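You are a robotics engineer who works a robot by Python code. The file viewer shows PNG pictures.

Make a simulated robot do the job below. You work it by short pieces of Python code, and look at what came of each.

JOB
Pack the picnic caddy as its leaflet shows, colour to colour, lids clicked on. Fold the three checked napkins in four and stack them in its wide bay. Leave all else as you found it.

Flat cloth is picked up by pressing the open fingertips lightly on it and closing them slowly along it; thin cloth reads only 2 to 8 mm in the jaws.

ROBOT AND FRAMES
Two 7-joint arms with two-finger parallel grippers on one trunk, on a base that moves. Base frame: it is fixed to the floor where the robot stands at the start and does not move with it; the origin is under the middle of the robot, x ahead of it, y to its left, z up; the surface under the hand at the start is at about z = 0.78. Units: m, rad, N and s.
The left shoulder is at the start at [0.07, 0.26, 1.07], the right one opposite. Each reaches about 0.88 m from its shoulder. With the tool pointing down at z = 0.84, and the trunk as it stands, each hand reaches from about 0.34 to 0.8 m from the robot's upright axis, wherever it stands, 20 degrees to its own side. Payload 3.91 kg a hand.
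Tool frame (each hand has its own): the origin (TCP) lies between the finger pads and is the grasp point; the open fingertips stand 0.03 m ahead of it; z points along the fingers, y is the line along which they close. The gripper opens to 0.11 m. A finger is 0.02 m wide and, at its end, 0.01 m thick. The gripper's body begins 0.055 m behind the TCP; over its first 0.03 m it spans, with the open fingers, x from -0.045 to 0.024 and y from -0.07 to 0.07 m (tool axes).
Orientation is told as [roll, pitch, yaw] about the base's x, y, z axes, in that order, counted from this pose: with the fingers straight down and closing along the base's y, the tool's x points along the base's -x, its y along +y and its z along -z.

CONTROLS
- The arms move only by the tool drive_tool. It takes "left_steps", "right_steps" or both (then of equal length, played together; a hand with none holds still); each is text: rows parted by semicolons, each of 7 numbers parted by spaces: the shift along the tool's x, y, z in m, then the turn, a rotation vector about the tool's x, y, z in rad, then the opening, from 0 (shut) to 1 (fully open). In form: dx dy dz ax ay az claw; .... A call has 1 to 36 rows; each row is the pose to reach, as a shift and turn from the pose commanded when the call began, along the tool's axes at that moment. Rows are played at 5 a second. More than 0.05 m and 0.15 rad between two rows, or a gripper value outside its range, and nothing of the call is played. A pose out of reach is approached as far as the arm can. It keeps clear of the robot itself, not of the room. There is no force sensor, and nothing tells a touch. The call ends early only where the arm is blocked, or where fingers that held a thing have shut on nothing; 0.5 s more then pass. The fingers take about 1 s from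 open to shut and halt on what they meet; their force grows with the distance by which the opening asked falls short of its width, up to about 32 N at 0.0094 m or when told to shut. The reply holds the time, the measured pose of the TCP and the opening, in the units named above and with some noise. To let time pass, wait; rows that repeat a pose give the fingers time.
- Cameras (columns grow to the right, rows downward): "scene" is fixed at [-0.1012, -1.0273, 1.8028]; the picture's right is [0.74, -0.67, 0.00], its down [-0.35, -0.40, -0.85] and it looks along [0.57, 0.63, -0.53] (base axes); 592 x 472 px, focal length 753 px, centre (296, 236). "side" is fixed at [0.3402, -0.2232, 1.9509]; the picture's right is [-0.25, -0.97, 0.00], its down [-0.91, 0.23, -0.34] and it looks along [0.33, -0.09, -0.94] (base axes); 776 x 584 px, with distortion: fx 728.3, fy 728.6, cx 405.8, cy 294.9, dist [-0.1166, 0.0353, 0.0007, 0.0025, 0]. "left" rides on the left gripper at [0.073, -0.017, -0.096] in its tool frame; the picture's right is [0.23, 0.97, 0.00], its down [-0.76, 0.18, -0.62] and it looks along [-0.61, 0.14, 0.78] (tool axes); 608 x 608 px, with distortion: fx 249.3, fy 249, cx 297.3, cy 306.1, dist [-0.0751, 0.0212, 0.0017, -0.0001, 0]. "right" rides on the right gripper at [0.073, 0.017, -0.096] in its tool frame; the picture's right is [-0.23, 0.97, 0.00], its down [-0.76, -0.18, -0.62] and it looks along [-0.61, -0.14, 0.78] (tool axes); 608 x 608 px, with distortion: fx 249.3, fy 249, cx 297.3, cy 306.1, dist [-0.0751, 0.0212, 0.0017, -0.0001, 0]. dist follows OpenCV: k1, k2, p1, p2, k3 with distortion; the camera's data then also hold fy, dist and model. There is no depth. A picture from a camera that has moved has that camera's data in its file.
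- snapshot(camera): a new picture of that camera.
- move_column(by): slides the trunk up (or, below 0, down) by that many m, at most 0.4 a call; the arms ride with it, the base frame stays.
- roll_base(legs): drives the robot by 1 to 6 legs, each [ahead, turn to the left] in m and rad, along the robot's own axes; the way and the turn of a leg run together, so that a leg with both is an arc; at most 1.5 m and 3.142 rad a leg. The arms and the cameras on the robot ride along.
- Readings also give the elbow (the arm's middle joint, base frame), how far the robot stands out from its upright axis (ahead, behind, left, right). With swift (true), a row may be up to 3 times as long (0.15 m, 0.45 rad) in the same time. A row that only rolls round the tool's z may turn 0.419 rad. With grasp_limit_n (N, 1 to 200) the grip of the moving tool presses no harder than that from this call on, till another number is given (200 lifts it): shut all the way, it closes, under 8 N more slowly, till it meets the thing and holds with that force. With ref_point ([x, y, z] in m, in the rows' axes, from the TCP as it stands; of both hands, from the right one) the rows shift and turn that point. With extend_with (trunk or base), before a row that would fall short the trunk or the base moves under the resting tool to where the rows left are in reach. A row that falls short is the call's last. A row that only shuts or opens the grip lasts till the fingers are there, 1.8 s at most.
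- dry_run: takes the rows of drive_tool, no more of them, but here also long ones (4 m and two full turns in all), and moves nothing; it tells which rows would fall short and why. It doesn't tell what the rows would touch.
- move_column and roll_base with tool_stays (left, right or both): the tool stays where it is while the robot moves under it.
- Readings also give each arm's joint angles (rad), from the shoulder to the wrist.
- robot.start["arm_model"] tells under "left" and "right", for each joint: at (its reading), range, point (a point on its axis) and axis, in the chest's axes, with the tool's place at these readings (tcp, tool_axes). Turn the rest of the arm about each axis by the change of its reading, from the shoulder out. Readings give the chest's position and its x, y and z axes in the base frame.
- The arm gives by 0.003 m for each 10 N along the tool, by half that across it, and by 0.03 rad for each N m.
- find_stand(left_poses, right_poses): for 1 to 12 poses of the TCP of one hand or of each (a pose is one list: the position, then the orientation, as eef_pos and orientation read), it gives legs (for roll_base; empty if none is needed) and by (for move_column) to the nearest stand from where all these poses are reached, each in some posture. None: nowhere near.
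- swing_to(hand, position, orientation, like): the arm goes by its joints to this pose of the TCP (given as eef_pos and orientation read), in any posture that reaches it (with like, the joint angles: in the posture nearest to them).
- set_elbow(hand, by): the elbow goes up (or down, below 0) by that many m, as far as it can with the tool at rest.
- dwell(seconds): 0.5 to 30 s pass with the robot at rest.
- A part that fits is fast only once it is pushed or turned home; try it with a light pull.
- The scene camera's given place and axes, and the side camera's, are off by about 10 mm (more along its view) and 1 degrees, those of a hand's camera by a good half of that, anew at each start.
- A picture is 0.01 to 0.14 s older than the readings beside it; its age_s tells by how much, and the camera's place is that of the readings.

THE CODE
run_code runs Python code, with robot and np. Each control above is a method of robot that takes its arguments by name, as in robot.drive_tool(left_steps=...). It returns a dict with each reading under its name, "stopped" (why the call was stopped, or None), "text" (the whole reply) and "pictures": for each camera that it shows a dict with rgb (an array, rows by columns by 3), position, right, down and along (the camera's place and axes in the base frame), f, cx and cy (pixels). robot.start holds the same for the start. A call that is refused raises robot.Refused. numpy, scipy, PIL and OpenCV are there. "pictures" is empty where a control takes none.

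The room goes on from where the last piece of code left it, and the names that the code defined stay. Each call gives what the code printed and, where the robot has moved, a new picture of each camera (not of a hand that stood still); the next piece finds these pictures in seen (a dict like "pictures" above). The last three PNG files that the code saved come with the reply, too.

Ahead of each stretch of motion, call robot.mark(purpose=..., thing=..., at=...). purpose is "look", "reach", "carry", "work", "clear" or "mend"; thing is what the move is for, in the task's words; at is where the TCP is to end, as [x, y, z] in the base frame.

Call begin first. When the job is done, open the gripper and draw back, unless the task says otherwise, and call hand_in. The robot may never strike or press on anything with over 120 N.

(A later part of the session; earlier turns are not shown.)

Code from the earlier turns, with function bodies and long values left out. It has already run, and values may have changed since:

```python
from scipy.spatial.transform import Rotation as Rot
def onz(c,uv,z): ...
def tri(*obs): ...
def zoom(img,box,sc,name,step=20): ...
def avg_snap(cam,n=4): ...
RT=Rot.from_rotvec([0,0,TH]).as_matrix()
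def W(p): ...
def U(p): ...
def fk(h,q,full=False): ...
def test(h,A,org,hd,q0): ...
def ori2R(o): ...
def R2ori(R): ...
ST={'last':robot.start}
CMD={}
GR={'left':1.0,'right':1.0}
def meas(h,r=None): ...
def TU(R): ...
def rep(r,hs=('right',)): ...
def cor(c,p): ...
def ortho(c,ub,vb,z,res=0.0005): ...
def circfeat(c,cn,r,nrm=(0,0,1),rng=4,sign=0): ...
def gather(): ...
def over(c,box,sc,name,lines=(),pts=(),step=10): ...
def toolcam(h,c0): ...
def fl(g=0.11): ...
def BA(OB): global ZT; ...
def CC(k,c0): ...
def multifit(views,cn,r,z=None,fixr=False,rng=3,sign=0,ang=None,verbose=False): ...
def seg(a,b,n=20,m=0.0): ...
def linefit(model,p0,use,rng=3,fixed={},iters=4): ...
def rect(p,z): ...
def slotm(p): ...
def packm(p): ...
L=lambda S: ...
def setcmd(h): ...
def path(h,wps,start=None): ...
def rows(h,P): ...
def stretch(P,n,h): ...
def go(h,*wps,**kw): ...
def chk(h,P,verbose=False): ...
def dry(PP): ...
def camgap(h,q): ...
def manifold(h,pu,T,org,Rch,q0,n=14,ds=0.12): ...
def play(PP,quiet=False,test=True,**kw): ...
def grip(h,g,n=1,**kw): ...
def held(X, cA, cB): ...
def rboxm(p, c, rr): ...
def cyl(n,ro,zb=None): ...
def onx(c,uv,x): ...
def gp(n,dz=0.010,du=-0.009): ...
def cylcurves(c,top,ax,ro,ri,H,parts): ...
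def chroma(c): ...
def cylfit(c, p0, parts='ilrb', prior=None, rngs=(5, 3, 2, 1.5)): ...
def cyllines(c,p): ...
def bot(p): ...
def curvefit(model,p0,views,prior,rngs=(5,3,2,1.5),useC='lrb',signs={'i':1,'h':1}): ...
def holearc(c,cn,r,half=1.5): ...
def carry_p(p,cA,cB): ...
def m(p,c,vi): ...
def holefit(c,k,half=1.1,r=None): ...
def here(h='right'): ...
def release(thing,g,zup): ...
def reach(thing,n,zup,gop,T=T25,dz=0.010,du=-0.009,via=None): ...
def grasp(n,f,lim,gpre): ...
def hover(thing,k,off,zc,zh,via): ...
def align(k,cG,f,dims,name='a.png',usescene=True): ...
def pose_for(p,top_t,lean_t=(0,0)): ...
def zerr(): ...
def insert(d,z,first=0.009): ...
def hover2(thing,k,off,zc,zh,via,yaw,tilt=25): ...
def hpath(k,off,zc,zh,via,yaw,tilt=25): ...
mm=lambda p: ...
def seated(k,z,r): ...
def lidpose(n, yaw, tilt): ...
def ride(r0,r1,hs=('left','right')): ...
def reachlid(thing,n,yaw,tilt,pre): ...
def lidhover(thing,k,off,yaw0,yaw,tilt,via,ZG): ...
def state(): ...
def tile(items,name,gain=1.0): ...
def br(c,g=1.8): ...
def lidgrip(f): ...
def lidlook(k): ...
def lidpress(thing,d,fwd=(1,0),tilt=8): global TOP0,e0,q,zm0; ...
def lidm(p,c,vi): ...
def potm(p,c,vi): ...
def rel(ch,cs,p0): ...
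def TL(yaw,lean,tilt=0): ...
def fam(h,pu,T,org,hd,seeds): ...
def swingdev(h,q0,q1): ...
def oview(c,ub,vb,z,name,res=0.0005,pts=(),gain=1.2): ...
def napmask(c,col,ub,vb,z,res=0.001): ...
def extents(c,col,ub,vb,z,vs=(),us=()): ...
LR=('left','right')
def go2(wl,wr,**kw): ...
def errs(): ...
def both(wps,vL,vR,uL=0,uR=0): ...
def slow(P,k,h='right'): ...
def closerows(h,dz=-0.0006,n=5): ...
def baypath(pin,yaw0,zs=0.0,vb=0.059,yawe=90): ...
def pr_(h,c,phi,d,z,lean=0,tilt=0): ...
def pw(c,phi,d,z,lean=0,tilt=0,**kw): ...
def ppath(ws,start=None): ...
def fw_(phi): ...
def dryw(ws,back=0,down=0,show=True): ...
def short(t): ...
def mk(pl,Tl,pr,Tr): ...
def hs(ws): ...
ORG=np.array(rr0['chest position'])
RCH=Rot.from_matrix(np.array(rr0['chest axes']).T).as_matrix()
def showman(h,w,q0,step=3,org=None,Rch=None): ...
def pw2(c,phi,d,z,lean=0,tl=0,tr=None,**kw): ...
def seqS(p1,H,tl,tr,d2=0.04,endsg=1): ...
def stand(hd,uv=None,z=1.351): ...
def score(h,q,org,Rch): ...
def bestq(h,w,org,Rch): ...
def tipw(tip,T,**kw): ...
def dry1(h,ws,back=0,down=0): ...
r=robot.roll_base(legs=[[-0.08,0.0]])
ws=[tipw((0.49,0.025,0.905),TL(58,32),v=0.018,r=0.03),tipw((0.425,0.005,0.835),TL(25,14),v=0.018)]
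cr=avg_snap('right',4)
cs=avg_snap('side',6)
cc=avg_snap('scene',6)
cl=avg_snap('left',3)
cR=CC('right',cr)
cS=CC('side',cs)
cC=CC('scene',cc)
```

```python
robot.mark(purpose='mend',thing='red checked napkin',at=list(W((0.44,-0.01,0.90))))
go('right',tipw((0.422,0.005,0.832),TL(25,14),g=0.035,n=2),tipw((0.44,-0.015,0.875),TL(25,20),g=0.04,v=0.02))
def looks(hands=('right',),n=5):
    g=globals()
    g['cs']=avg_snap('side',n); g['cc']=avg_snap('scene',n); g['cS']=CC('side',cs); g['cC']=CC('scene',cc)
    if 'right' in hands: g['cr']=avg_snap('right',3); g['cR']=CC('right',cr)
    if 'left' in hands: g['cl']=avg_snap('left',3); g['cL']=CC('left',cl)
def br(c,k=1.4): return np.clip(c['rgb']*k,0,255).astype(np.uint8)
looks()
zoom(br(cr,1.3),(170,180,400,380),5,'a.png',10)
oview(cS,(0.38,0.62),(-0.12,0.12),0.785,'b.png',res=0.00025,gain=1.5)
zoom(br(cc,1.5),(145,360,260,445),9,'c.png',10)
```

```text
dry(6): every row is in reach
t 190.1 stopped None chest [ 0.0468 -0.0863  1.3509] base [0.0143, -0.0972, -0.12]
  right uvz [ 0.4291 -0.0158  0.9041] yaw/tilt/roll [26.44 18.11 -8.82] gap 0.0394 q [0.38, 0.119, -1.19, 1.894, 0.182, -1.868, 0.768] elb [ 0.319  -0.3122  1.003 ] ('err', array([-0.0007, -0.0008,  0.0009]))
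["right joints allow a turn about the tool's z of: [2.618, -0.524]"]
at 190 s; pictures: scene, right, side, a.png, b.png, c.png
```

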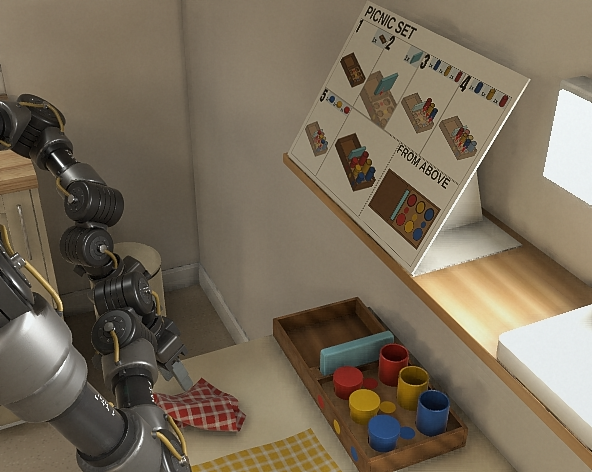

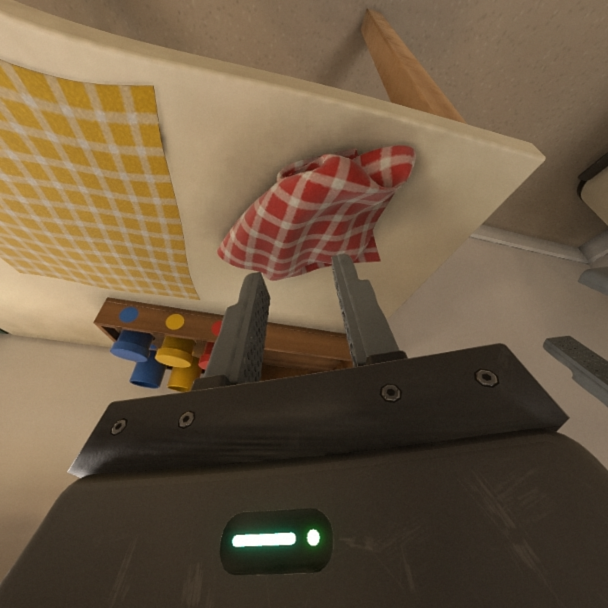

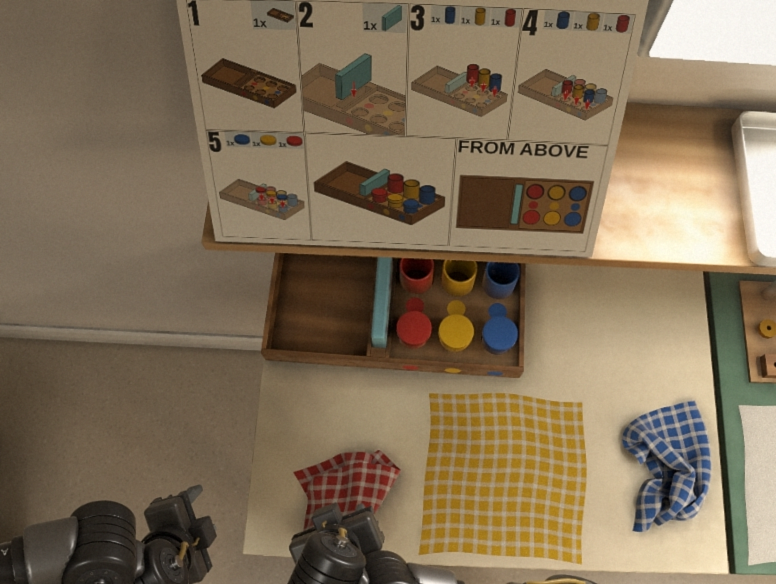

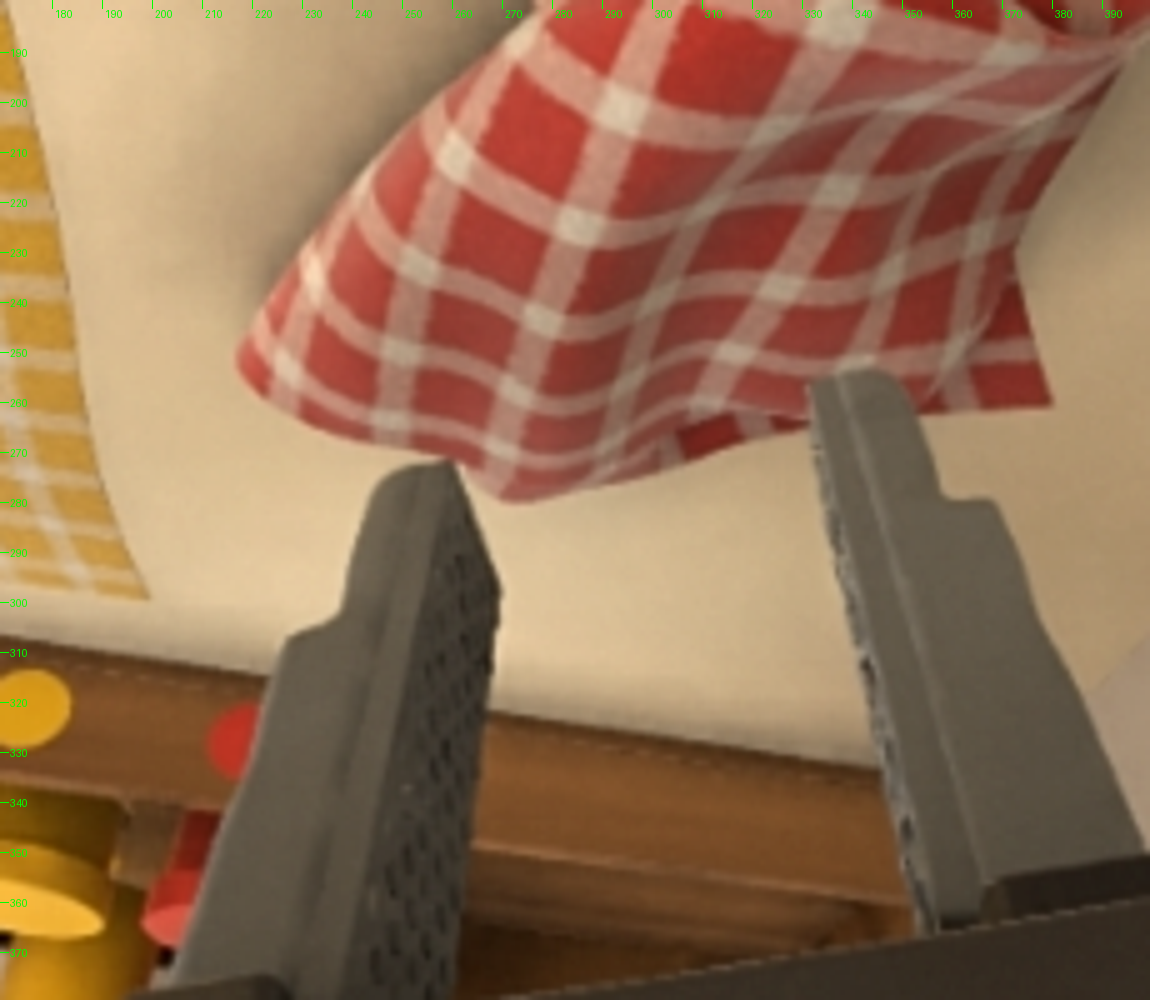

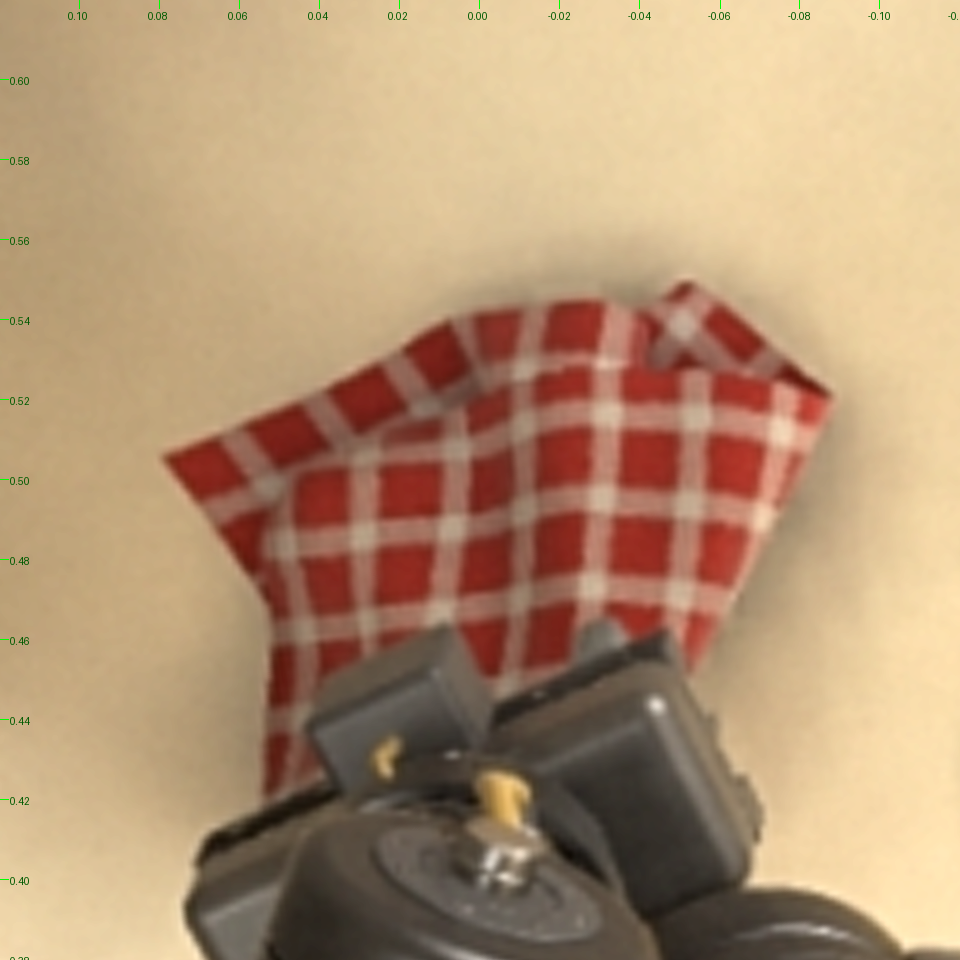

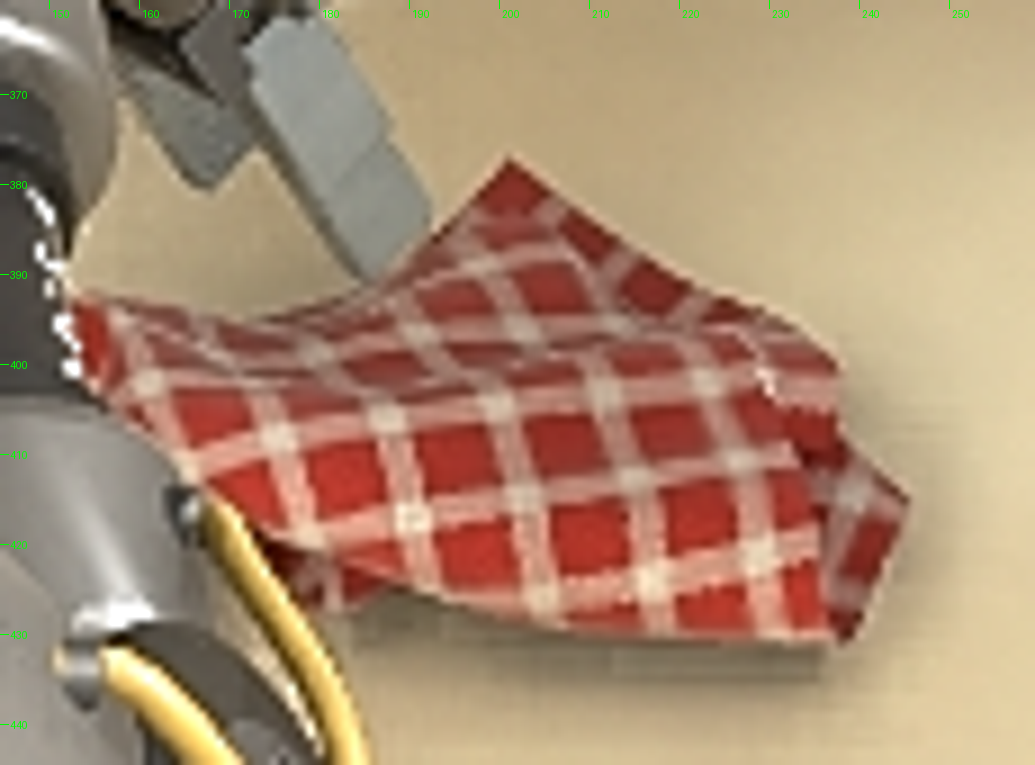

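```python
cr=avg_snap('right',8); cR=CC('right',cr); cl=avg_snap('left',6); cL=CC('left',cl)
zoom(br(cr,1.35),(205,130,430,290),5.5,'a.png',10)
zoom(br(cl,1.5),(160,280,320,370),7,'b.png',10)
cs=avg_snap('side',12); cS=CC('side',cs)
zoom(br(cs,1.7),(285,440,405,530),10,'c.png',10)
```

```text
at 190 s; pictures: a.png, b.png, c.png
```

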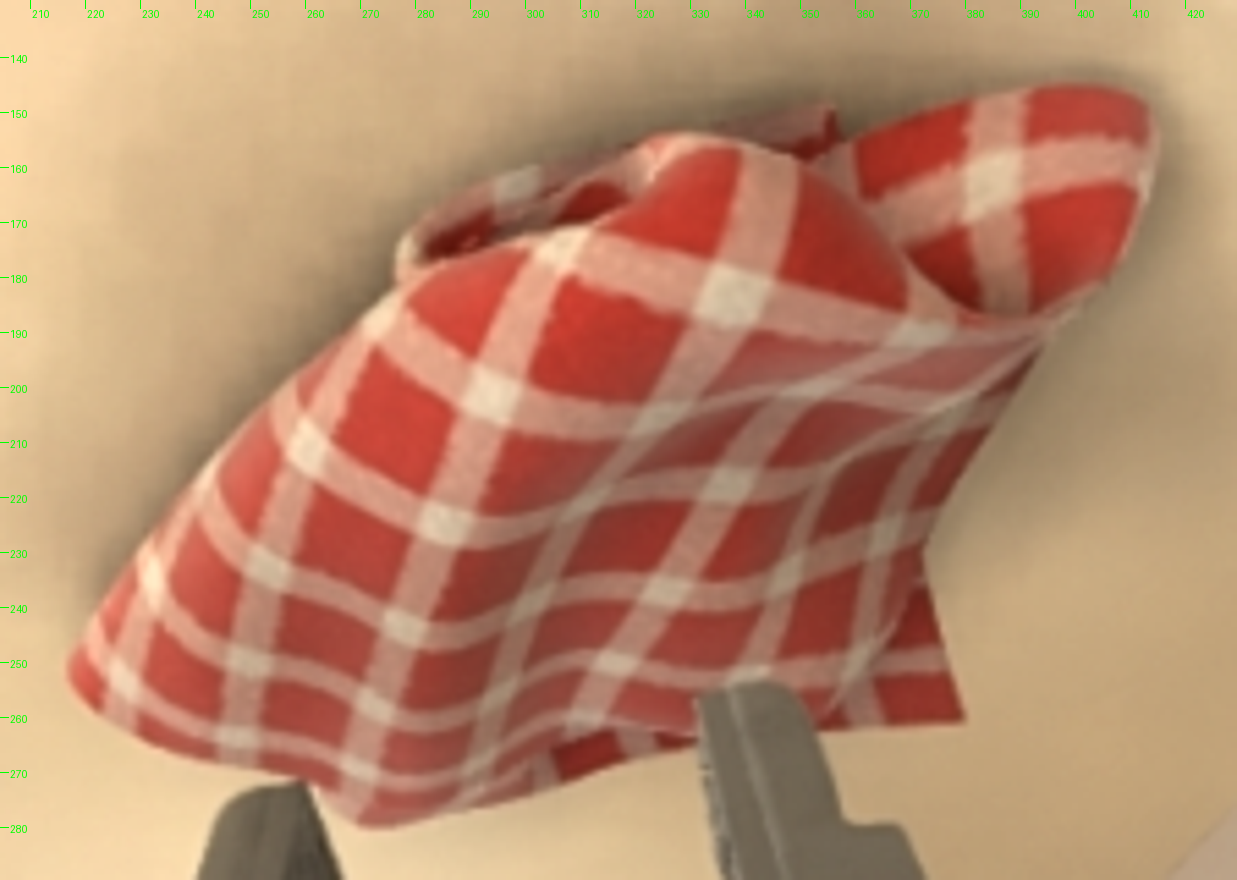

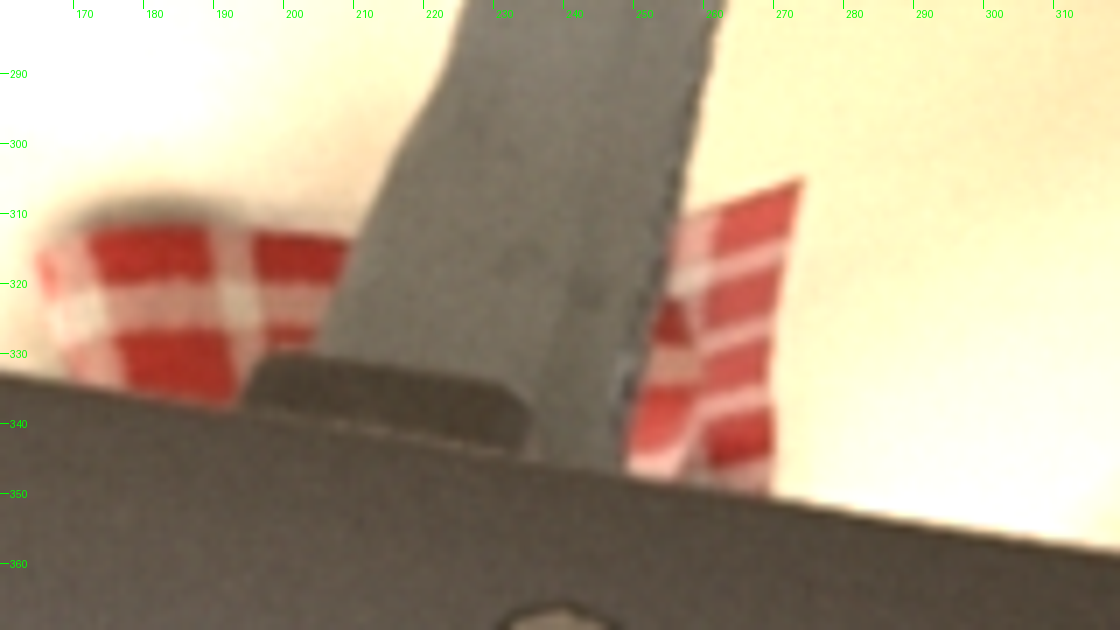

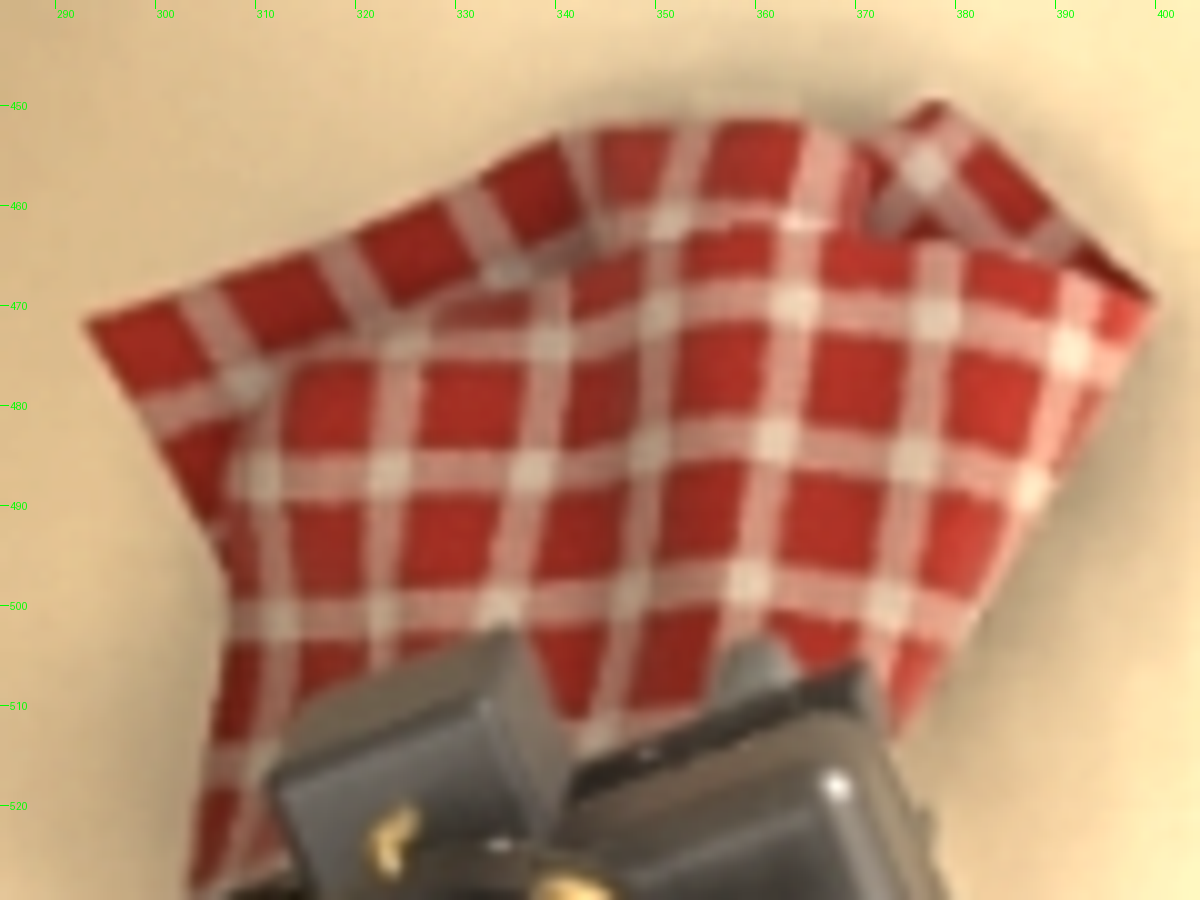

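```python
robot.mark(purpose='mend',thing='red checked napkin',at=list(W((0.485,0.04,0.85))))
wl=[tipw((0.475,0.10,0.845),TL(-85,8,4),g=0.038,r=0.03,v=0.03),tipw((0.486,0.04,0.818),TL(-90,0,4),g=0.038,v=0.03)]
wr=[tipw((0.47,-0.11,0.87),TL(45,18),g=0.04,r=0.03,v=0.035),tipw((0.51,-0.15,0.83),TL(75,10,6),g=0.04,v=0.03)]
go2(wl,wr)
looks(LR)
zoom(br(cl,1.3),(170,150,450,370),4.2,'a.png',10)
```

```text
dry(10): every row is in reach
t 192.7 stopped None chest [ 0.0467 -0.0865  1.3509] base [0.0143, -0.0972, -0.12]
  left uvz [0.4847 0.0415 0.8493] yaw/tilt/roll [-90.16   4.18   0.29] gap 0.0393 q [1.171, 0.11, -1.81, 1.407, -1.154, -0.316, 1.054] elb [0.4001 0.2639 1.196 ] ('err', array([-0.0013, -0.0006,  0.0014]))
  right uvz [ 0.5026 -0.1536  0.8598] yaw/tilt/roll [76.12  8.42 -9.8 ] gap 0.0394 q [0.01, 0.021, -0.318, 1.902, 0.082, -1.681, -0.873] elb [ 0.1998 -0.3182  0.973 ] ('err', array([-0.0014, -0.0005,  0.0006]))
["left joints allow a turn about the tool's z of: [4.363, -2.094]", "right joints allow a turn about the tool's z of: [4.538, -2.443]"]
at 193 s; pictures: scene, right, left, side, a.png
```

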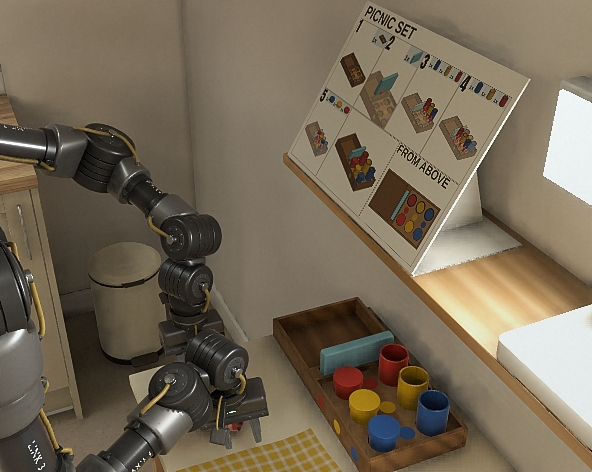

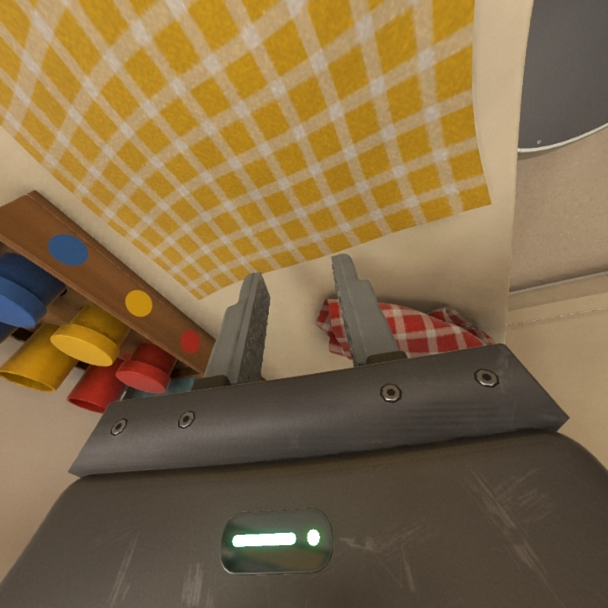

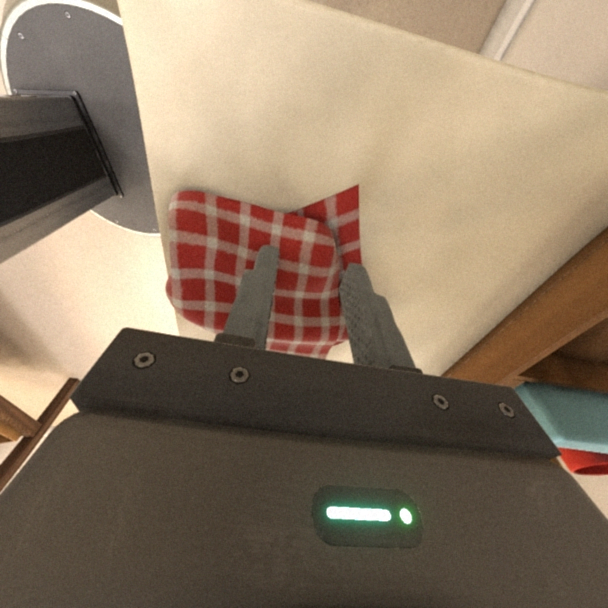

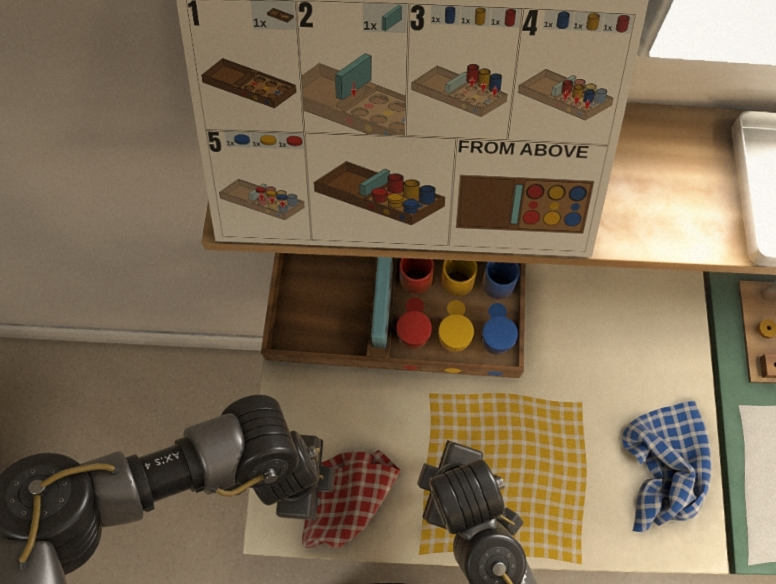

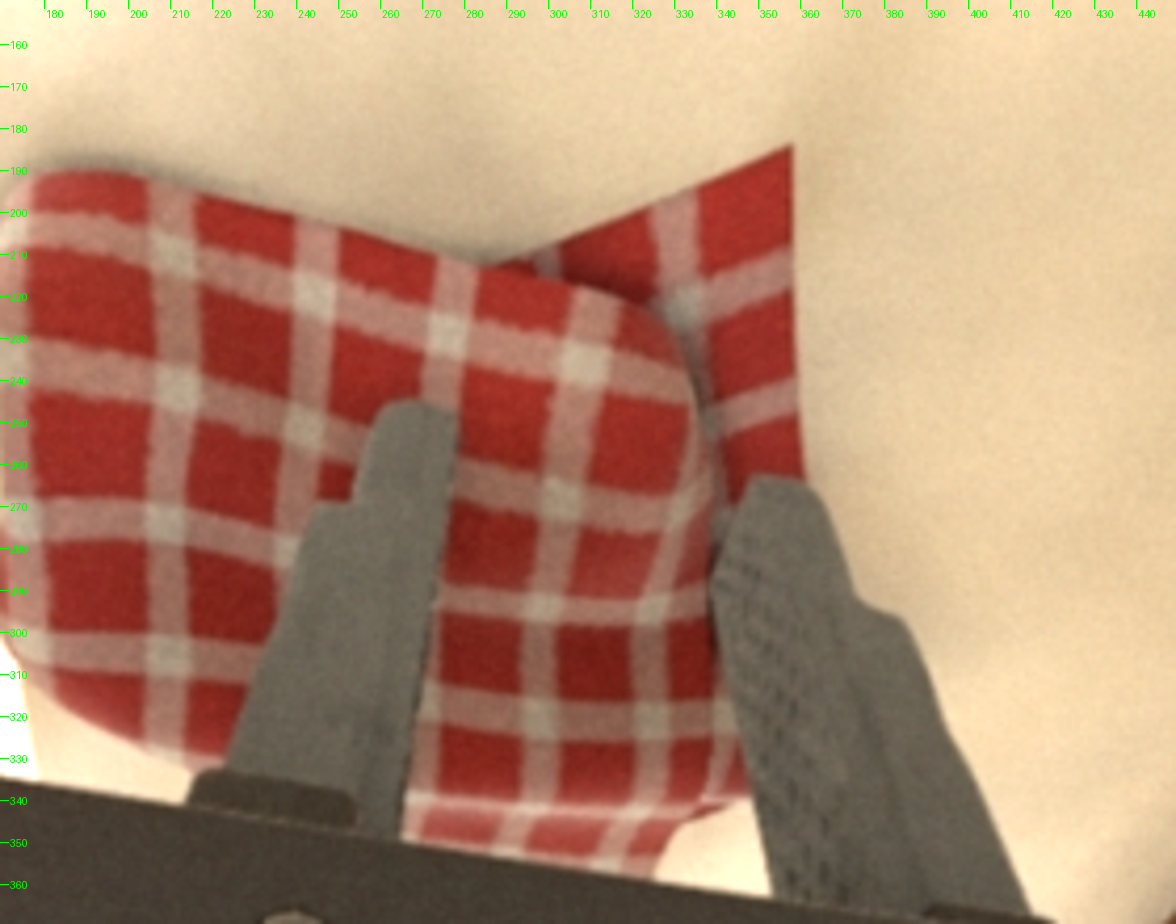

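```python
for a,b in [((309,236),(310.5,487.5)),((275.5,228.5),(312,501.5)),((303,268),(323,486.5)),((331,271),(324.5,473.5)),((298,294),(337.5,486.5)),((358,184),(292.7,471.8)),((332,223),(309,478)),((312,218),(306.5,487.5))]:
    X,e=tri((cL,np.array(a,float)),(cS,np.array(b,float))); print(a,U(X).round(4),e)
for a in [(329,229),(336,245),(338,262)]:
    print(a,[U(onz(cL,np.array(a,float),z)).round(3) for z in (0.783,0.79)])
```

```text
(309, 236) [0.4818 0.0478 0.7956] [0.001, 0.001]
(275.5, 228.5) [0.4608 0.0445 0.7889] [0.0016, 0.0016]
(303, 268) [0.4834 0.0278 0.8025] [0.0018, 0.0018]
(331, 271) [0.5035 0.0275 0.7986] [0.002, 0.002]
(298, 294) [0.4849 0.0055 0.8031] [0.0018, 0.0018]
(358, 184) [0.5054 0.0806 0.777 ] [0.0011, 0.0011]
(332, 223) [0.497  0.0534 0.7805] [0.0014, 0.0014]
(312, 218) [0.4821 0.0554 0.7851] [0.0011, 0.0011]
(329, 229) [array([0.494, 0.05 , 0.783]), array([0.493, 0.053, 0.79 ])]
(336, 245) [array([0.503, 0.039, 0.783]), array([0.501, 0.043, 0.79 ])]
(338, 262) [array([0.509, 0.026, 0.783]), array([0.506, 0.03 , 0.79 ])]
at 193 s; pictures: none, as the robot has not moved
```

```python
robot.mark(purpose='mend',thing='red checked napkin',at=list(W((0.49,0.04,0.814))))
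setcmd('left')
T=TL(-90,0,4)
go('left',tipw((0.489,0.039,0.7845),T,g=0.039,v=0.012),quiet=True)
def closeto(h,shift=(0,0,0),n=5):
    p,R=CMD[h]; g0=GR[h]; s=RT@np.array(shift,float)
    return [(p+s*(i+1)/n,R,g0*(1-(i+1)/n)) for i in range(n)]+[(p+s,R,0.0)]
play({'left':closeto('left',(0.006,0,0))},test=False)
go('left',tipw((0.497,0.05,0.815),TL(-90,3,4),v=0.012))
looks(LR)
zoom(br(cl,1.3),(170,150,450,370),4.2,'a.png',10)
```

```text
dry(4): every row is in reach
["left joints allow a turn about the tool's z of: [4.363, -2.443]"]
t 195.3 stopped None chest [ 0.0468 -0.0864  1.3509] base [0.0143, -0.0972, -0.12]
  left uvz [0.4952 0.0415 0.8143] yaw/tilt/roll [-89.75   4.01  -0.29] gap 0.0027 q [1.121, 0.068, -1.836, 1.243, -1.087, -0.288, 0.946] elb [0.3941 0.2472 1.178 ] ('err', array([ 0.0002,  0.0004, -0.0001]))
["left joints allow a turn about the tool's z of: [4.363, -2.443]"]
dry(4): every row is in reach
t 196.5 stopped None chest [ 0.0467 -0.0864  1.3505] base [0.0143, -0.0972, -0.12]
  left uvz [0.4953 0.0524 0.8445] yaw/tilt/roll [-89.98   3.61   2.69] gap 0.0027 q [1.175, 0.126, -1.831, 1.403, -1.115, -0.346, 1.035] elb [0.3982 0.2696 1.197 ] ('err', array([-0.0001,  0.0003, -0.0004]))
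["left joints allow a turn about the tool's z of: [4.363, -2.094]"]
at 197 s; pictures: scene, left, side, a.png
```

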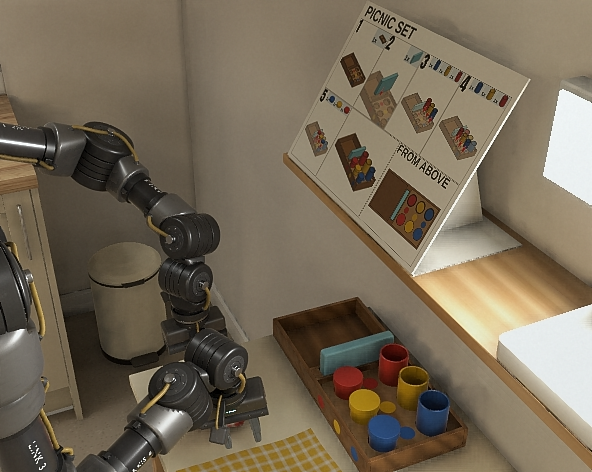

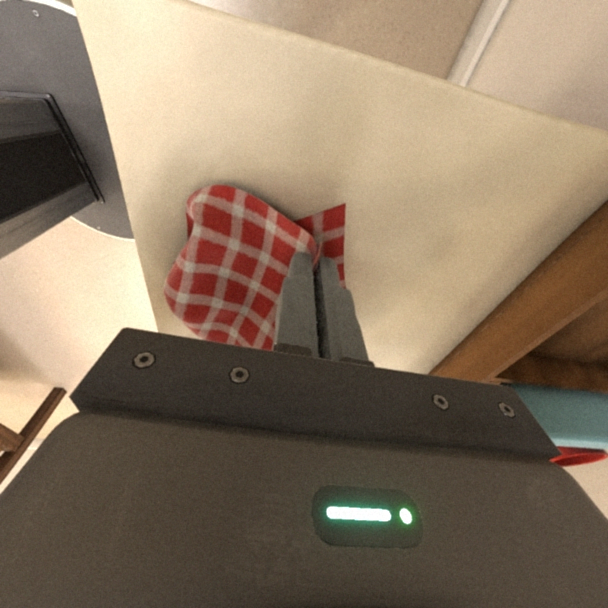

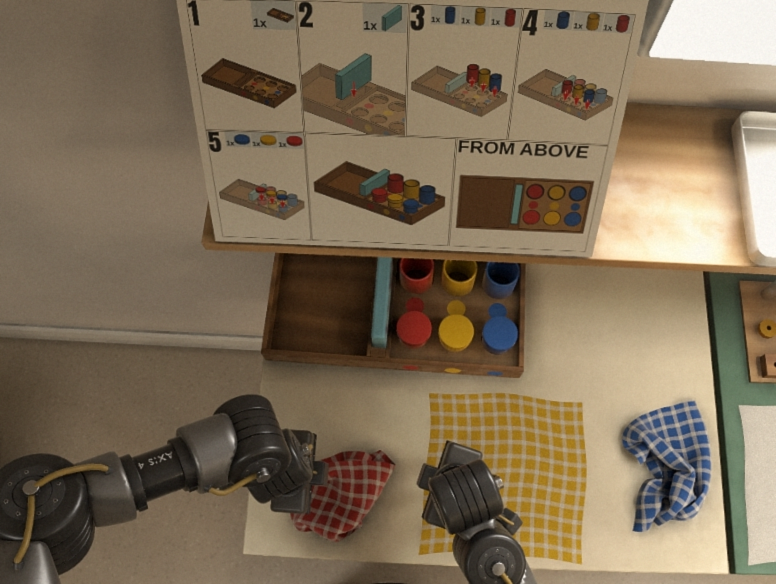

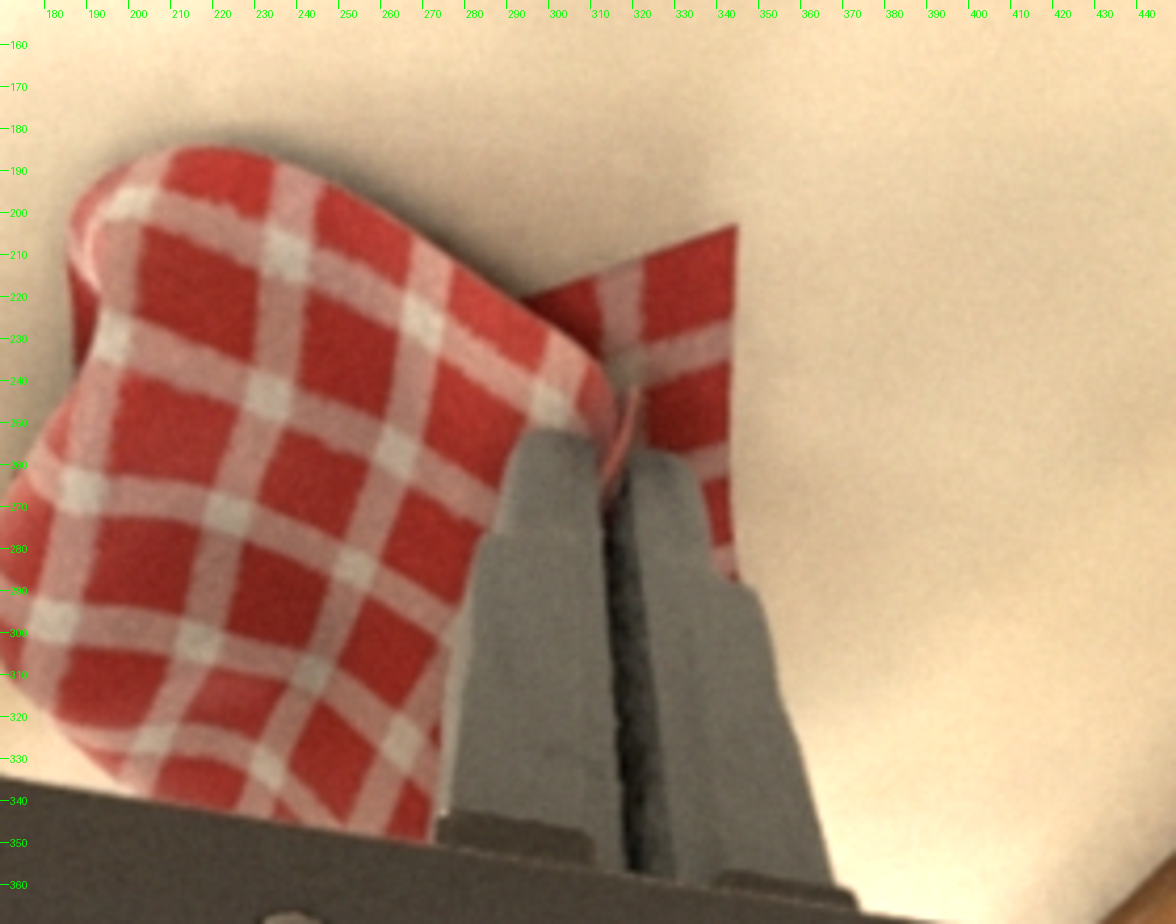

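```python
robot.mark(purpose='mend',thing='red checked napkin',at=list(W((0.53,0.175,0.845))))
go('left',tipw((0.515,0.11,0.822),TL(-90,3,4),v=0.016,r=0.02),tipw((0.53,0.175,0.815),TL(-90,3,4),v=0.016))
looks(LR)
oview(cS,(0.38,0.66),(-0.14,0.2),0.783,'a.png',res=0.0003,gain=1.5)
```

```text
dry(9): every row is in reach
t 198.8 stopped None chest [ 0.0465 -0.0861  1.3505] base [0.0143, -0.0972, -0.12]
  left uvz [0.5278 0.178  0.8446] yaw/tilt/roll [-90.1    3.9    3.09] gap 0.0027 q [1.222, 0.351, -1.854, 1.354, -1.019, -0.225, 0.771] elb [0.3751 0.3515 1.217 ] ('err', array([-0.0006,  0.0009, -0.0003]))
["left joints allow a turn about the tool's z of: [4.014, -2.618]"]
at 199 s; pictures: scene, left, side, a.png
```

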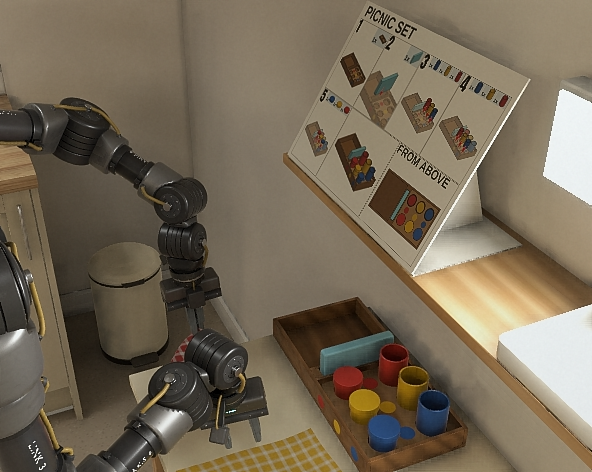

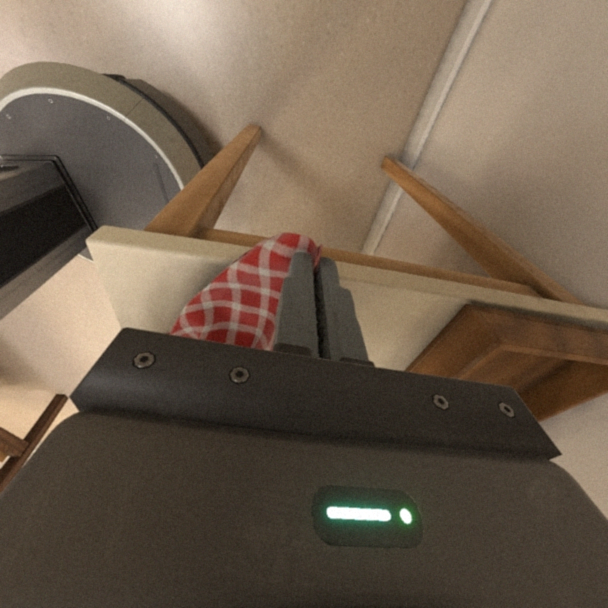

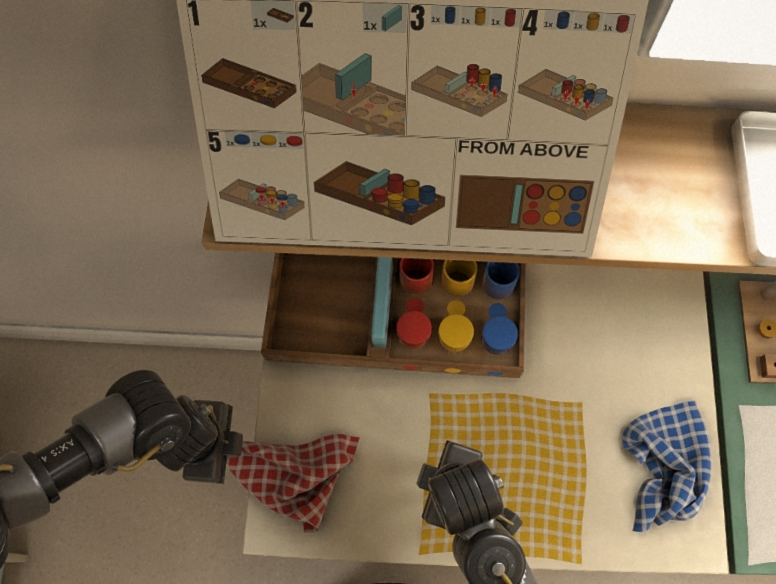

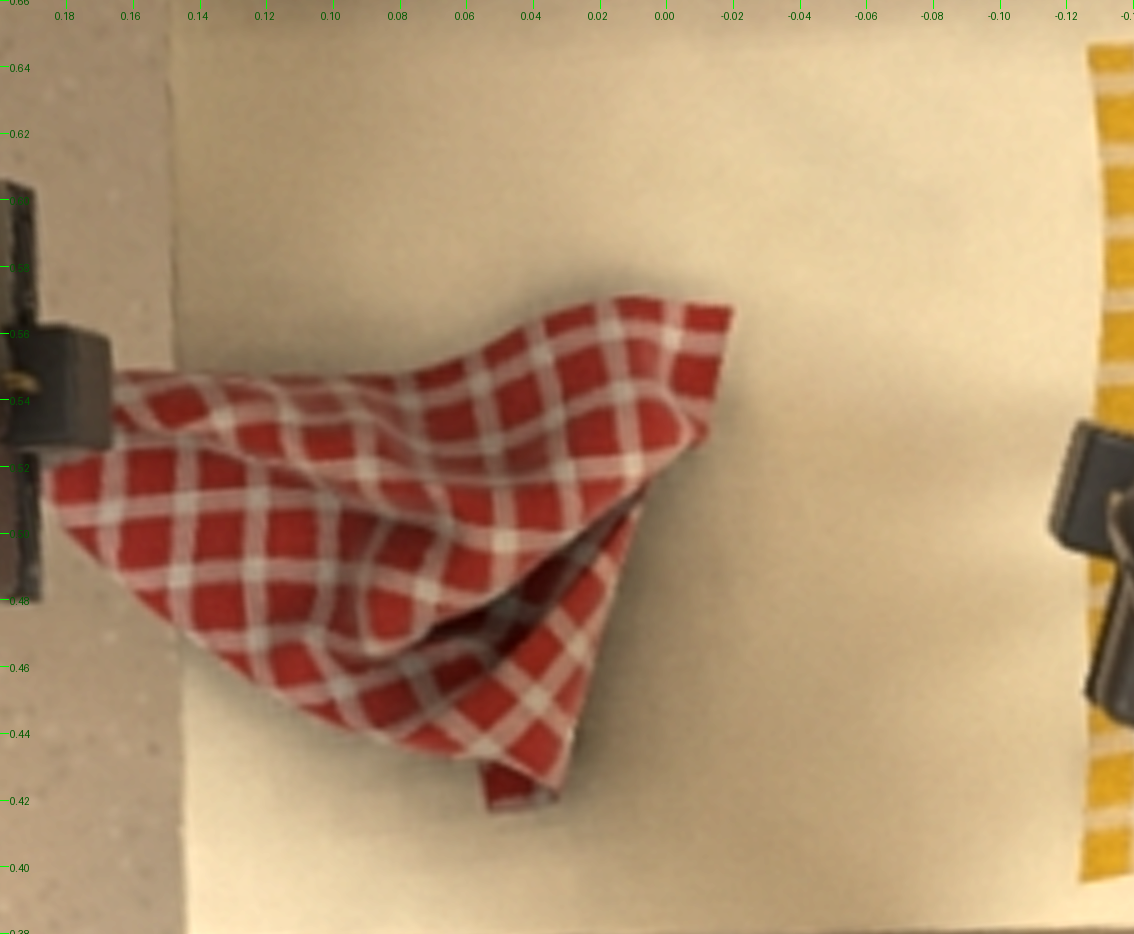

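```python
def seqR(p1,H,ln=60,tl=12,tr=18,d2=0.04,fwd=0.08,ztop=1.015):
    f1=fw_(p1); p2=p1-90 if p1>=0 else p1+90
    Lh=tipw((0.53,0.175,0.815),TL(-90,3,4))
    ws=[{'left':Lh,'right':tipw((0.55,-0.03,0.81),TL(90,3,5))},{'left':Lh,'right':tipw((0.553,-0.008,0.781),TL(90,0,5))},
        pw2((0.555,0.06),p1/3,0.10,0.87,20,5),pw2((0.58,0.05),p1*0.7,0.105,0.95,42,5),pw2(H+0.09*f1,p1,0.108,ztop,ln,5),
        pw2(H+0.02*f1,p1,0.108,0.97,38,5),pw2(H-0.06*f1,p1,0.108,0.90,18,5),pw2(H,p1,0.108,0.875,8,5),pw2(H+0.055*f1,p1,0.108,0.80,-5,5),pw2(H+0.06*f1,p1,0.108,0.835,0,5),
        pw2(H+0.03*f1,(p1+p2)/2,0.08,0.84,0,10),pw2(H,p2,d2,0.81,0,tl,tr),pw2(H,p2,d2,0.782,0,tl,tr),pw2(H+[0.01,0.01],p2,d2,0.85,5,tl,tr),pw2(H+[0.05,0.03],p2/2,d2,0.91,18,tl,tr),
        pw2((0.62,0.06),0,d2,0.915,30,18,12)]
    o=-fwd*fw_(11.4)
    ws+=[pw2(o+(0.72,0.068),0,d2,0.90,32,20,10),pw2(o+(0.79,0.068),0,d2,0.85,28,20,10),pw2(o+(0.825,0.068),0,d2,0.80,20,20,10)]
    return ws
for p1 in (-25,-12,15,25,35):
    print(p1,short(dryw(seqR(p1,np.array([0.53,0.01])),0,0,False)))
```

```text
-25 l[9,19] joint 3 at its end 0.013/0.035 | r[1,2,4,5,6,7,8,9,11,12,13,14,15,16,17,18,19] BODY 0.014/0.035
-12 l[19] the arm is stretched 0.018/0.035 | r[1,2,4,6,7,8,9,10,11,12,13,14,15,16,17,18,19] BODY 0.014/0.035
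15 l[13,19] BODY 0.023/0.0 | r[1,2,3,11] BODY 0.014/0.035
25 l[5,19] joint 3, 5 at its end 0.013/0.087 | r[1,2,3,6,12] BODY 0.014/0.035
35 l[5,6,19] joint 3, 5 at its end 0.024/0.157 | r[1,2,3,6] BODY 0.014/0.035
at 199 s; pictures: scene, side
```

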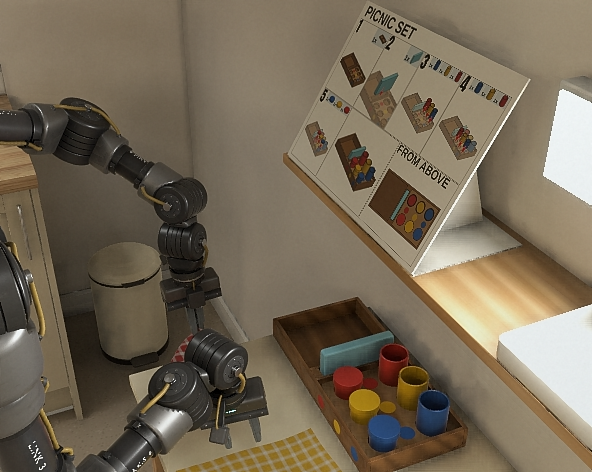

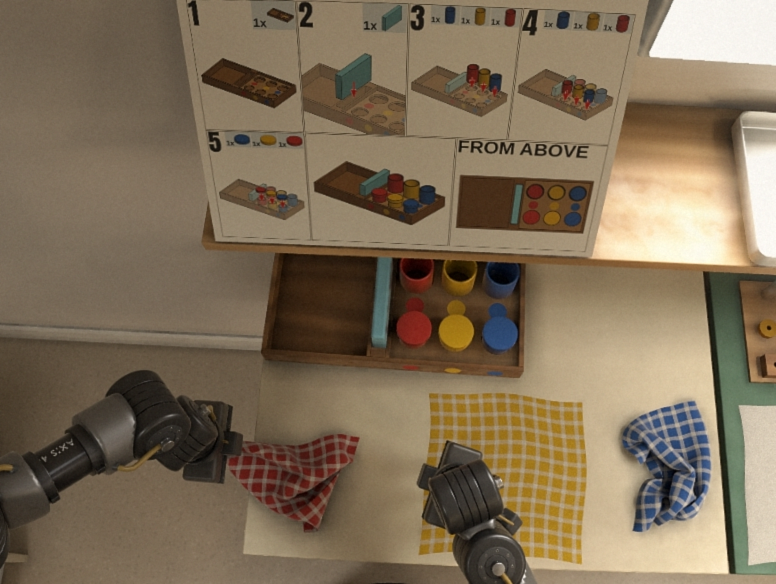

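```python
def sync():
    global ORG,RCH
    r=ST['last']; ORG=np.array(r['chest position']); RCH=Rot.from_matrix(np.array(r['chest axes']).T).as_matrix()
def qnow(h): return np.array(ST['last'][h+'_joint angles'])
sync()
w=tipw((0.55,-0.025,0.83),TL(90,3,5))
showman('right',w,[1.1,0.2,-1.7,1.3,-1.0,-0.4,1.0],3)
def jpath(h,q1,n=10):
    q0=qnow(h)
    for t in np.linspace(0,1,n+1):
        q=q0+(q1-q0)*t; p,T,X,ax=fk(h,q,True); tip=U((p+0.03*T[:,2])@RCH.T+ORG); print(round(t,1),tip.round(3),TU(RCH@T).round(0),'cam %.3f'%camgap(h,q)[1],'elb',U(X[3]@RCH.T+ORG).round(2))
M=manifold('right',np.array(w['p']),w['T'],ORG,RCH,[1.1,0.2,-1.7,1.3,-1.0,-0.4,1.0],n=30)
q1=min(M,key=lambda q:abs(q[2]+1.8)); print(q1); jpath('right',q1)
```

```text
   q [ 0.9   0.11 -1.18  1.21 -1.45 -0.73  1.08] elb(chest) [ 0.38 -0.27 -0.23] uvz [ 0.47 -0.28  1.13] cam 0.172 0.167 shelf 0.088
   q [ 1.    0.13 -1.39  1.25 -1.34 -0.58  1.18] elb(chest) [ 0.39 -0.28 -0.2 ] uvz [ 0.49 -0.28  1.15] cam 0.179 0.176 shelf 0.091
   q [ 1.12  0.13 -1.64  1.3  -1.21 -0.42  1.29] elb(chest) [ 0.41 -0.28 -0.17] uvz [ 0.51 -0.28  1.19] cam 0.184 0.184 shelf 0.097
   q [ 1.24  0.1  -1.88  1.34 -1.07 -0.28  1.41] elb(chest) [ 0.43 -0.27 -0.13] uvz [ 0.52 -0.26  1.22] cam 0.187 0.187 shelf 0.105
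   q [ 1.36  0.05 -2.11  1.37 -0.9  -0.16  1.54] elb(chest) [ 0.44 -0.25 -0.1 ] uvz [ 0.53 -0.25  1.25] cam 0.188 0.188 shelf 0.111
   q [ 1.46 -0.03 -2.33  1.41 -0.72 -0.06  1.68] elb(chest) [ 0.44 -0.23 -0.06] uvz [ 0.53 -0.22  1.29] cam 0.188 0.188 shelf 0.116
   q [ 1.54 -0.12 -2.55  1.43 -0.53  0.01  1.82] elb(chest) [ 0.44 -0.2  -0.04] uvz [ 0.52 -0.19  1.31] cam 0.188 0.188 shelf 0.122
   q [ 1.54 -0.12 -2.55  1.43 -0.53  0.01  1.82] elb(chest) [ 0.44 -0.2  -0.04] uvz [ 0.52 -0.19  1.31] cam 0.188 0.188 shelf 0.122
[ 1.2047  0.1155 -1.7977  1.3218 -1.119  -0.3219  1.3678]
0.0 [ 0.509 -0.15   0.831] [ 76.   8. -10.] cam 0.098 elb [ 0.2  -0.32  0.97]
0.1 [ 0.55  -0.077  0.862] [ 81.  14. -19.] cam 0.102 elb [ 0.24 -0.31  0.98]
0.2 [ 0.571 -0.005  0.893] [ 87.  21. -26.] cam 0.108 elb [ 0.28 -0.3   0.99]
0.3 [0.571 0.062 0.918] [ 95.  26. -32.] cam 0.118 elb [ 0.32 -0.29  1.01]
0.4 [0.557 0.115 0.931] [102.  30. -35.] cam 0.129 elb [ 0.36 -0.29  1.02]
0.5 [0.534 0.149 0.928] [108.  33. -34.] cam 0.141 elb [ 0.39 -0.28  1.05]
0.6 [0.511 0.16  0.911] [111.  33. -30.] cam 0.153 elb [ 0.42 -0.27  1.07]
0.7 [0.498 0.146 0.884] [110.  31. -22.] cam 0.164 elb [ 0.45 -0.27  1.1 ]
0.8 [0.5   0.109 0.856] [106.  25. -14.] cam 0.174 elb [ 0.48 -0.27  1.14]
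0.9 [0.518 0.05  0.835] [100.  16.  -7.] cam 0.181 elb [ 0.5  -0.27  1.17]
1.0 [ 0.55  -0.025  0.83 ] [90.  5. -3.] cam 0.186 elb [ 0.51 -0.27  1.21]
at 199 s; pictures: none, as the robot has not moved
```

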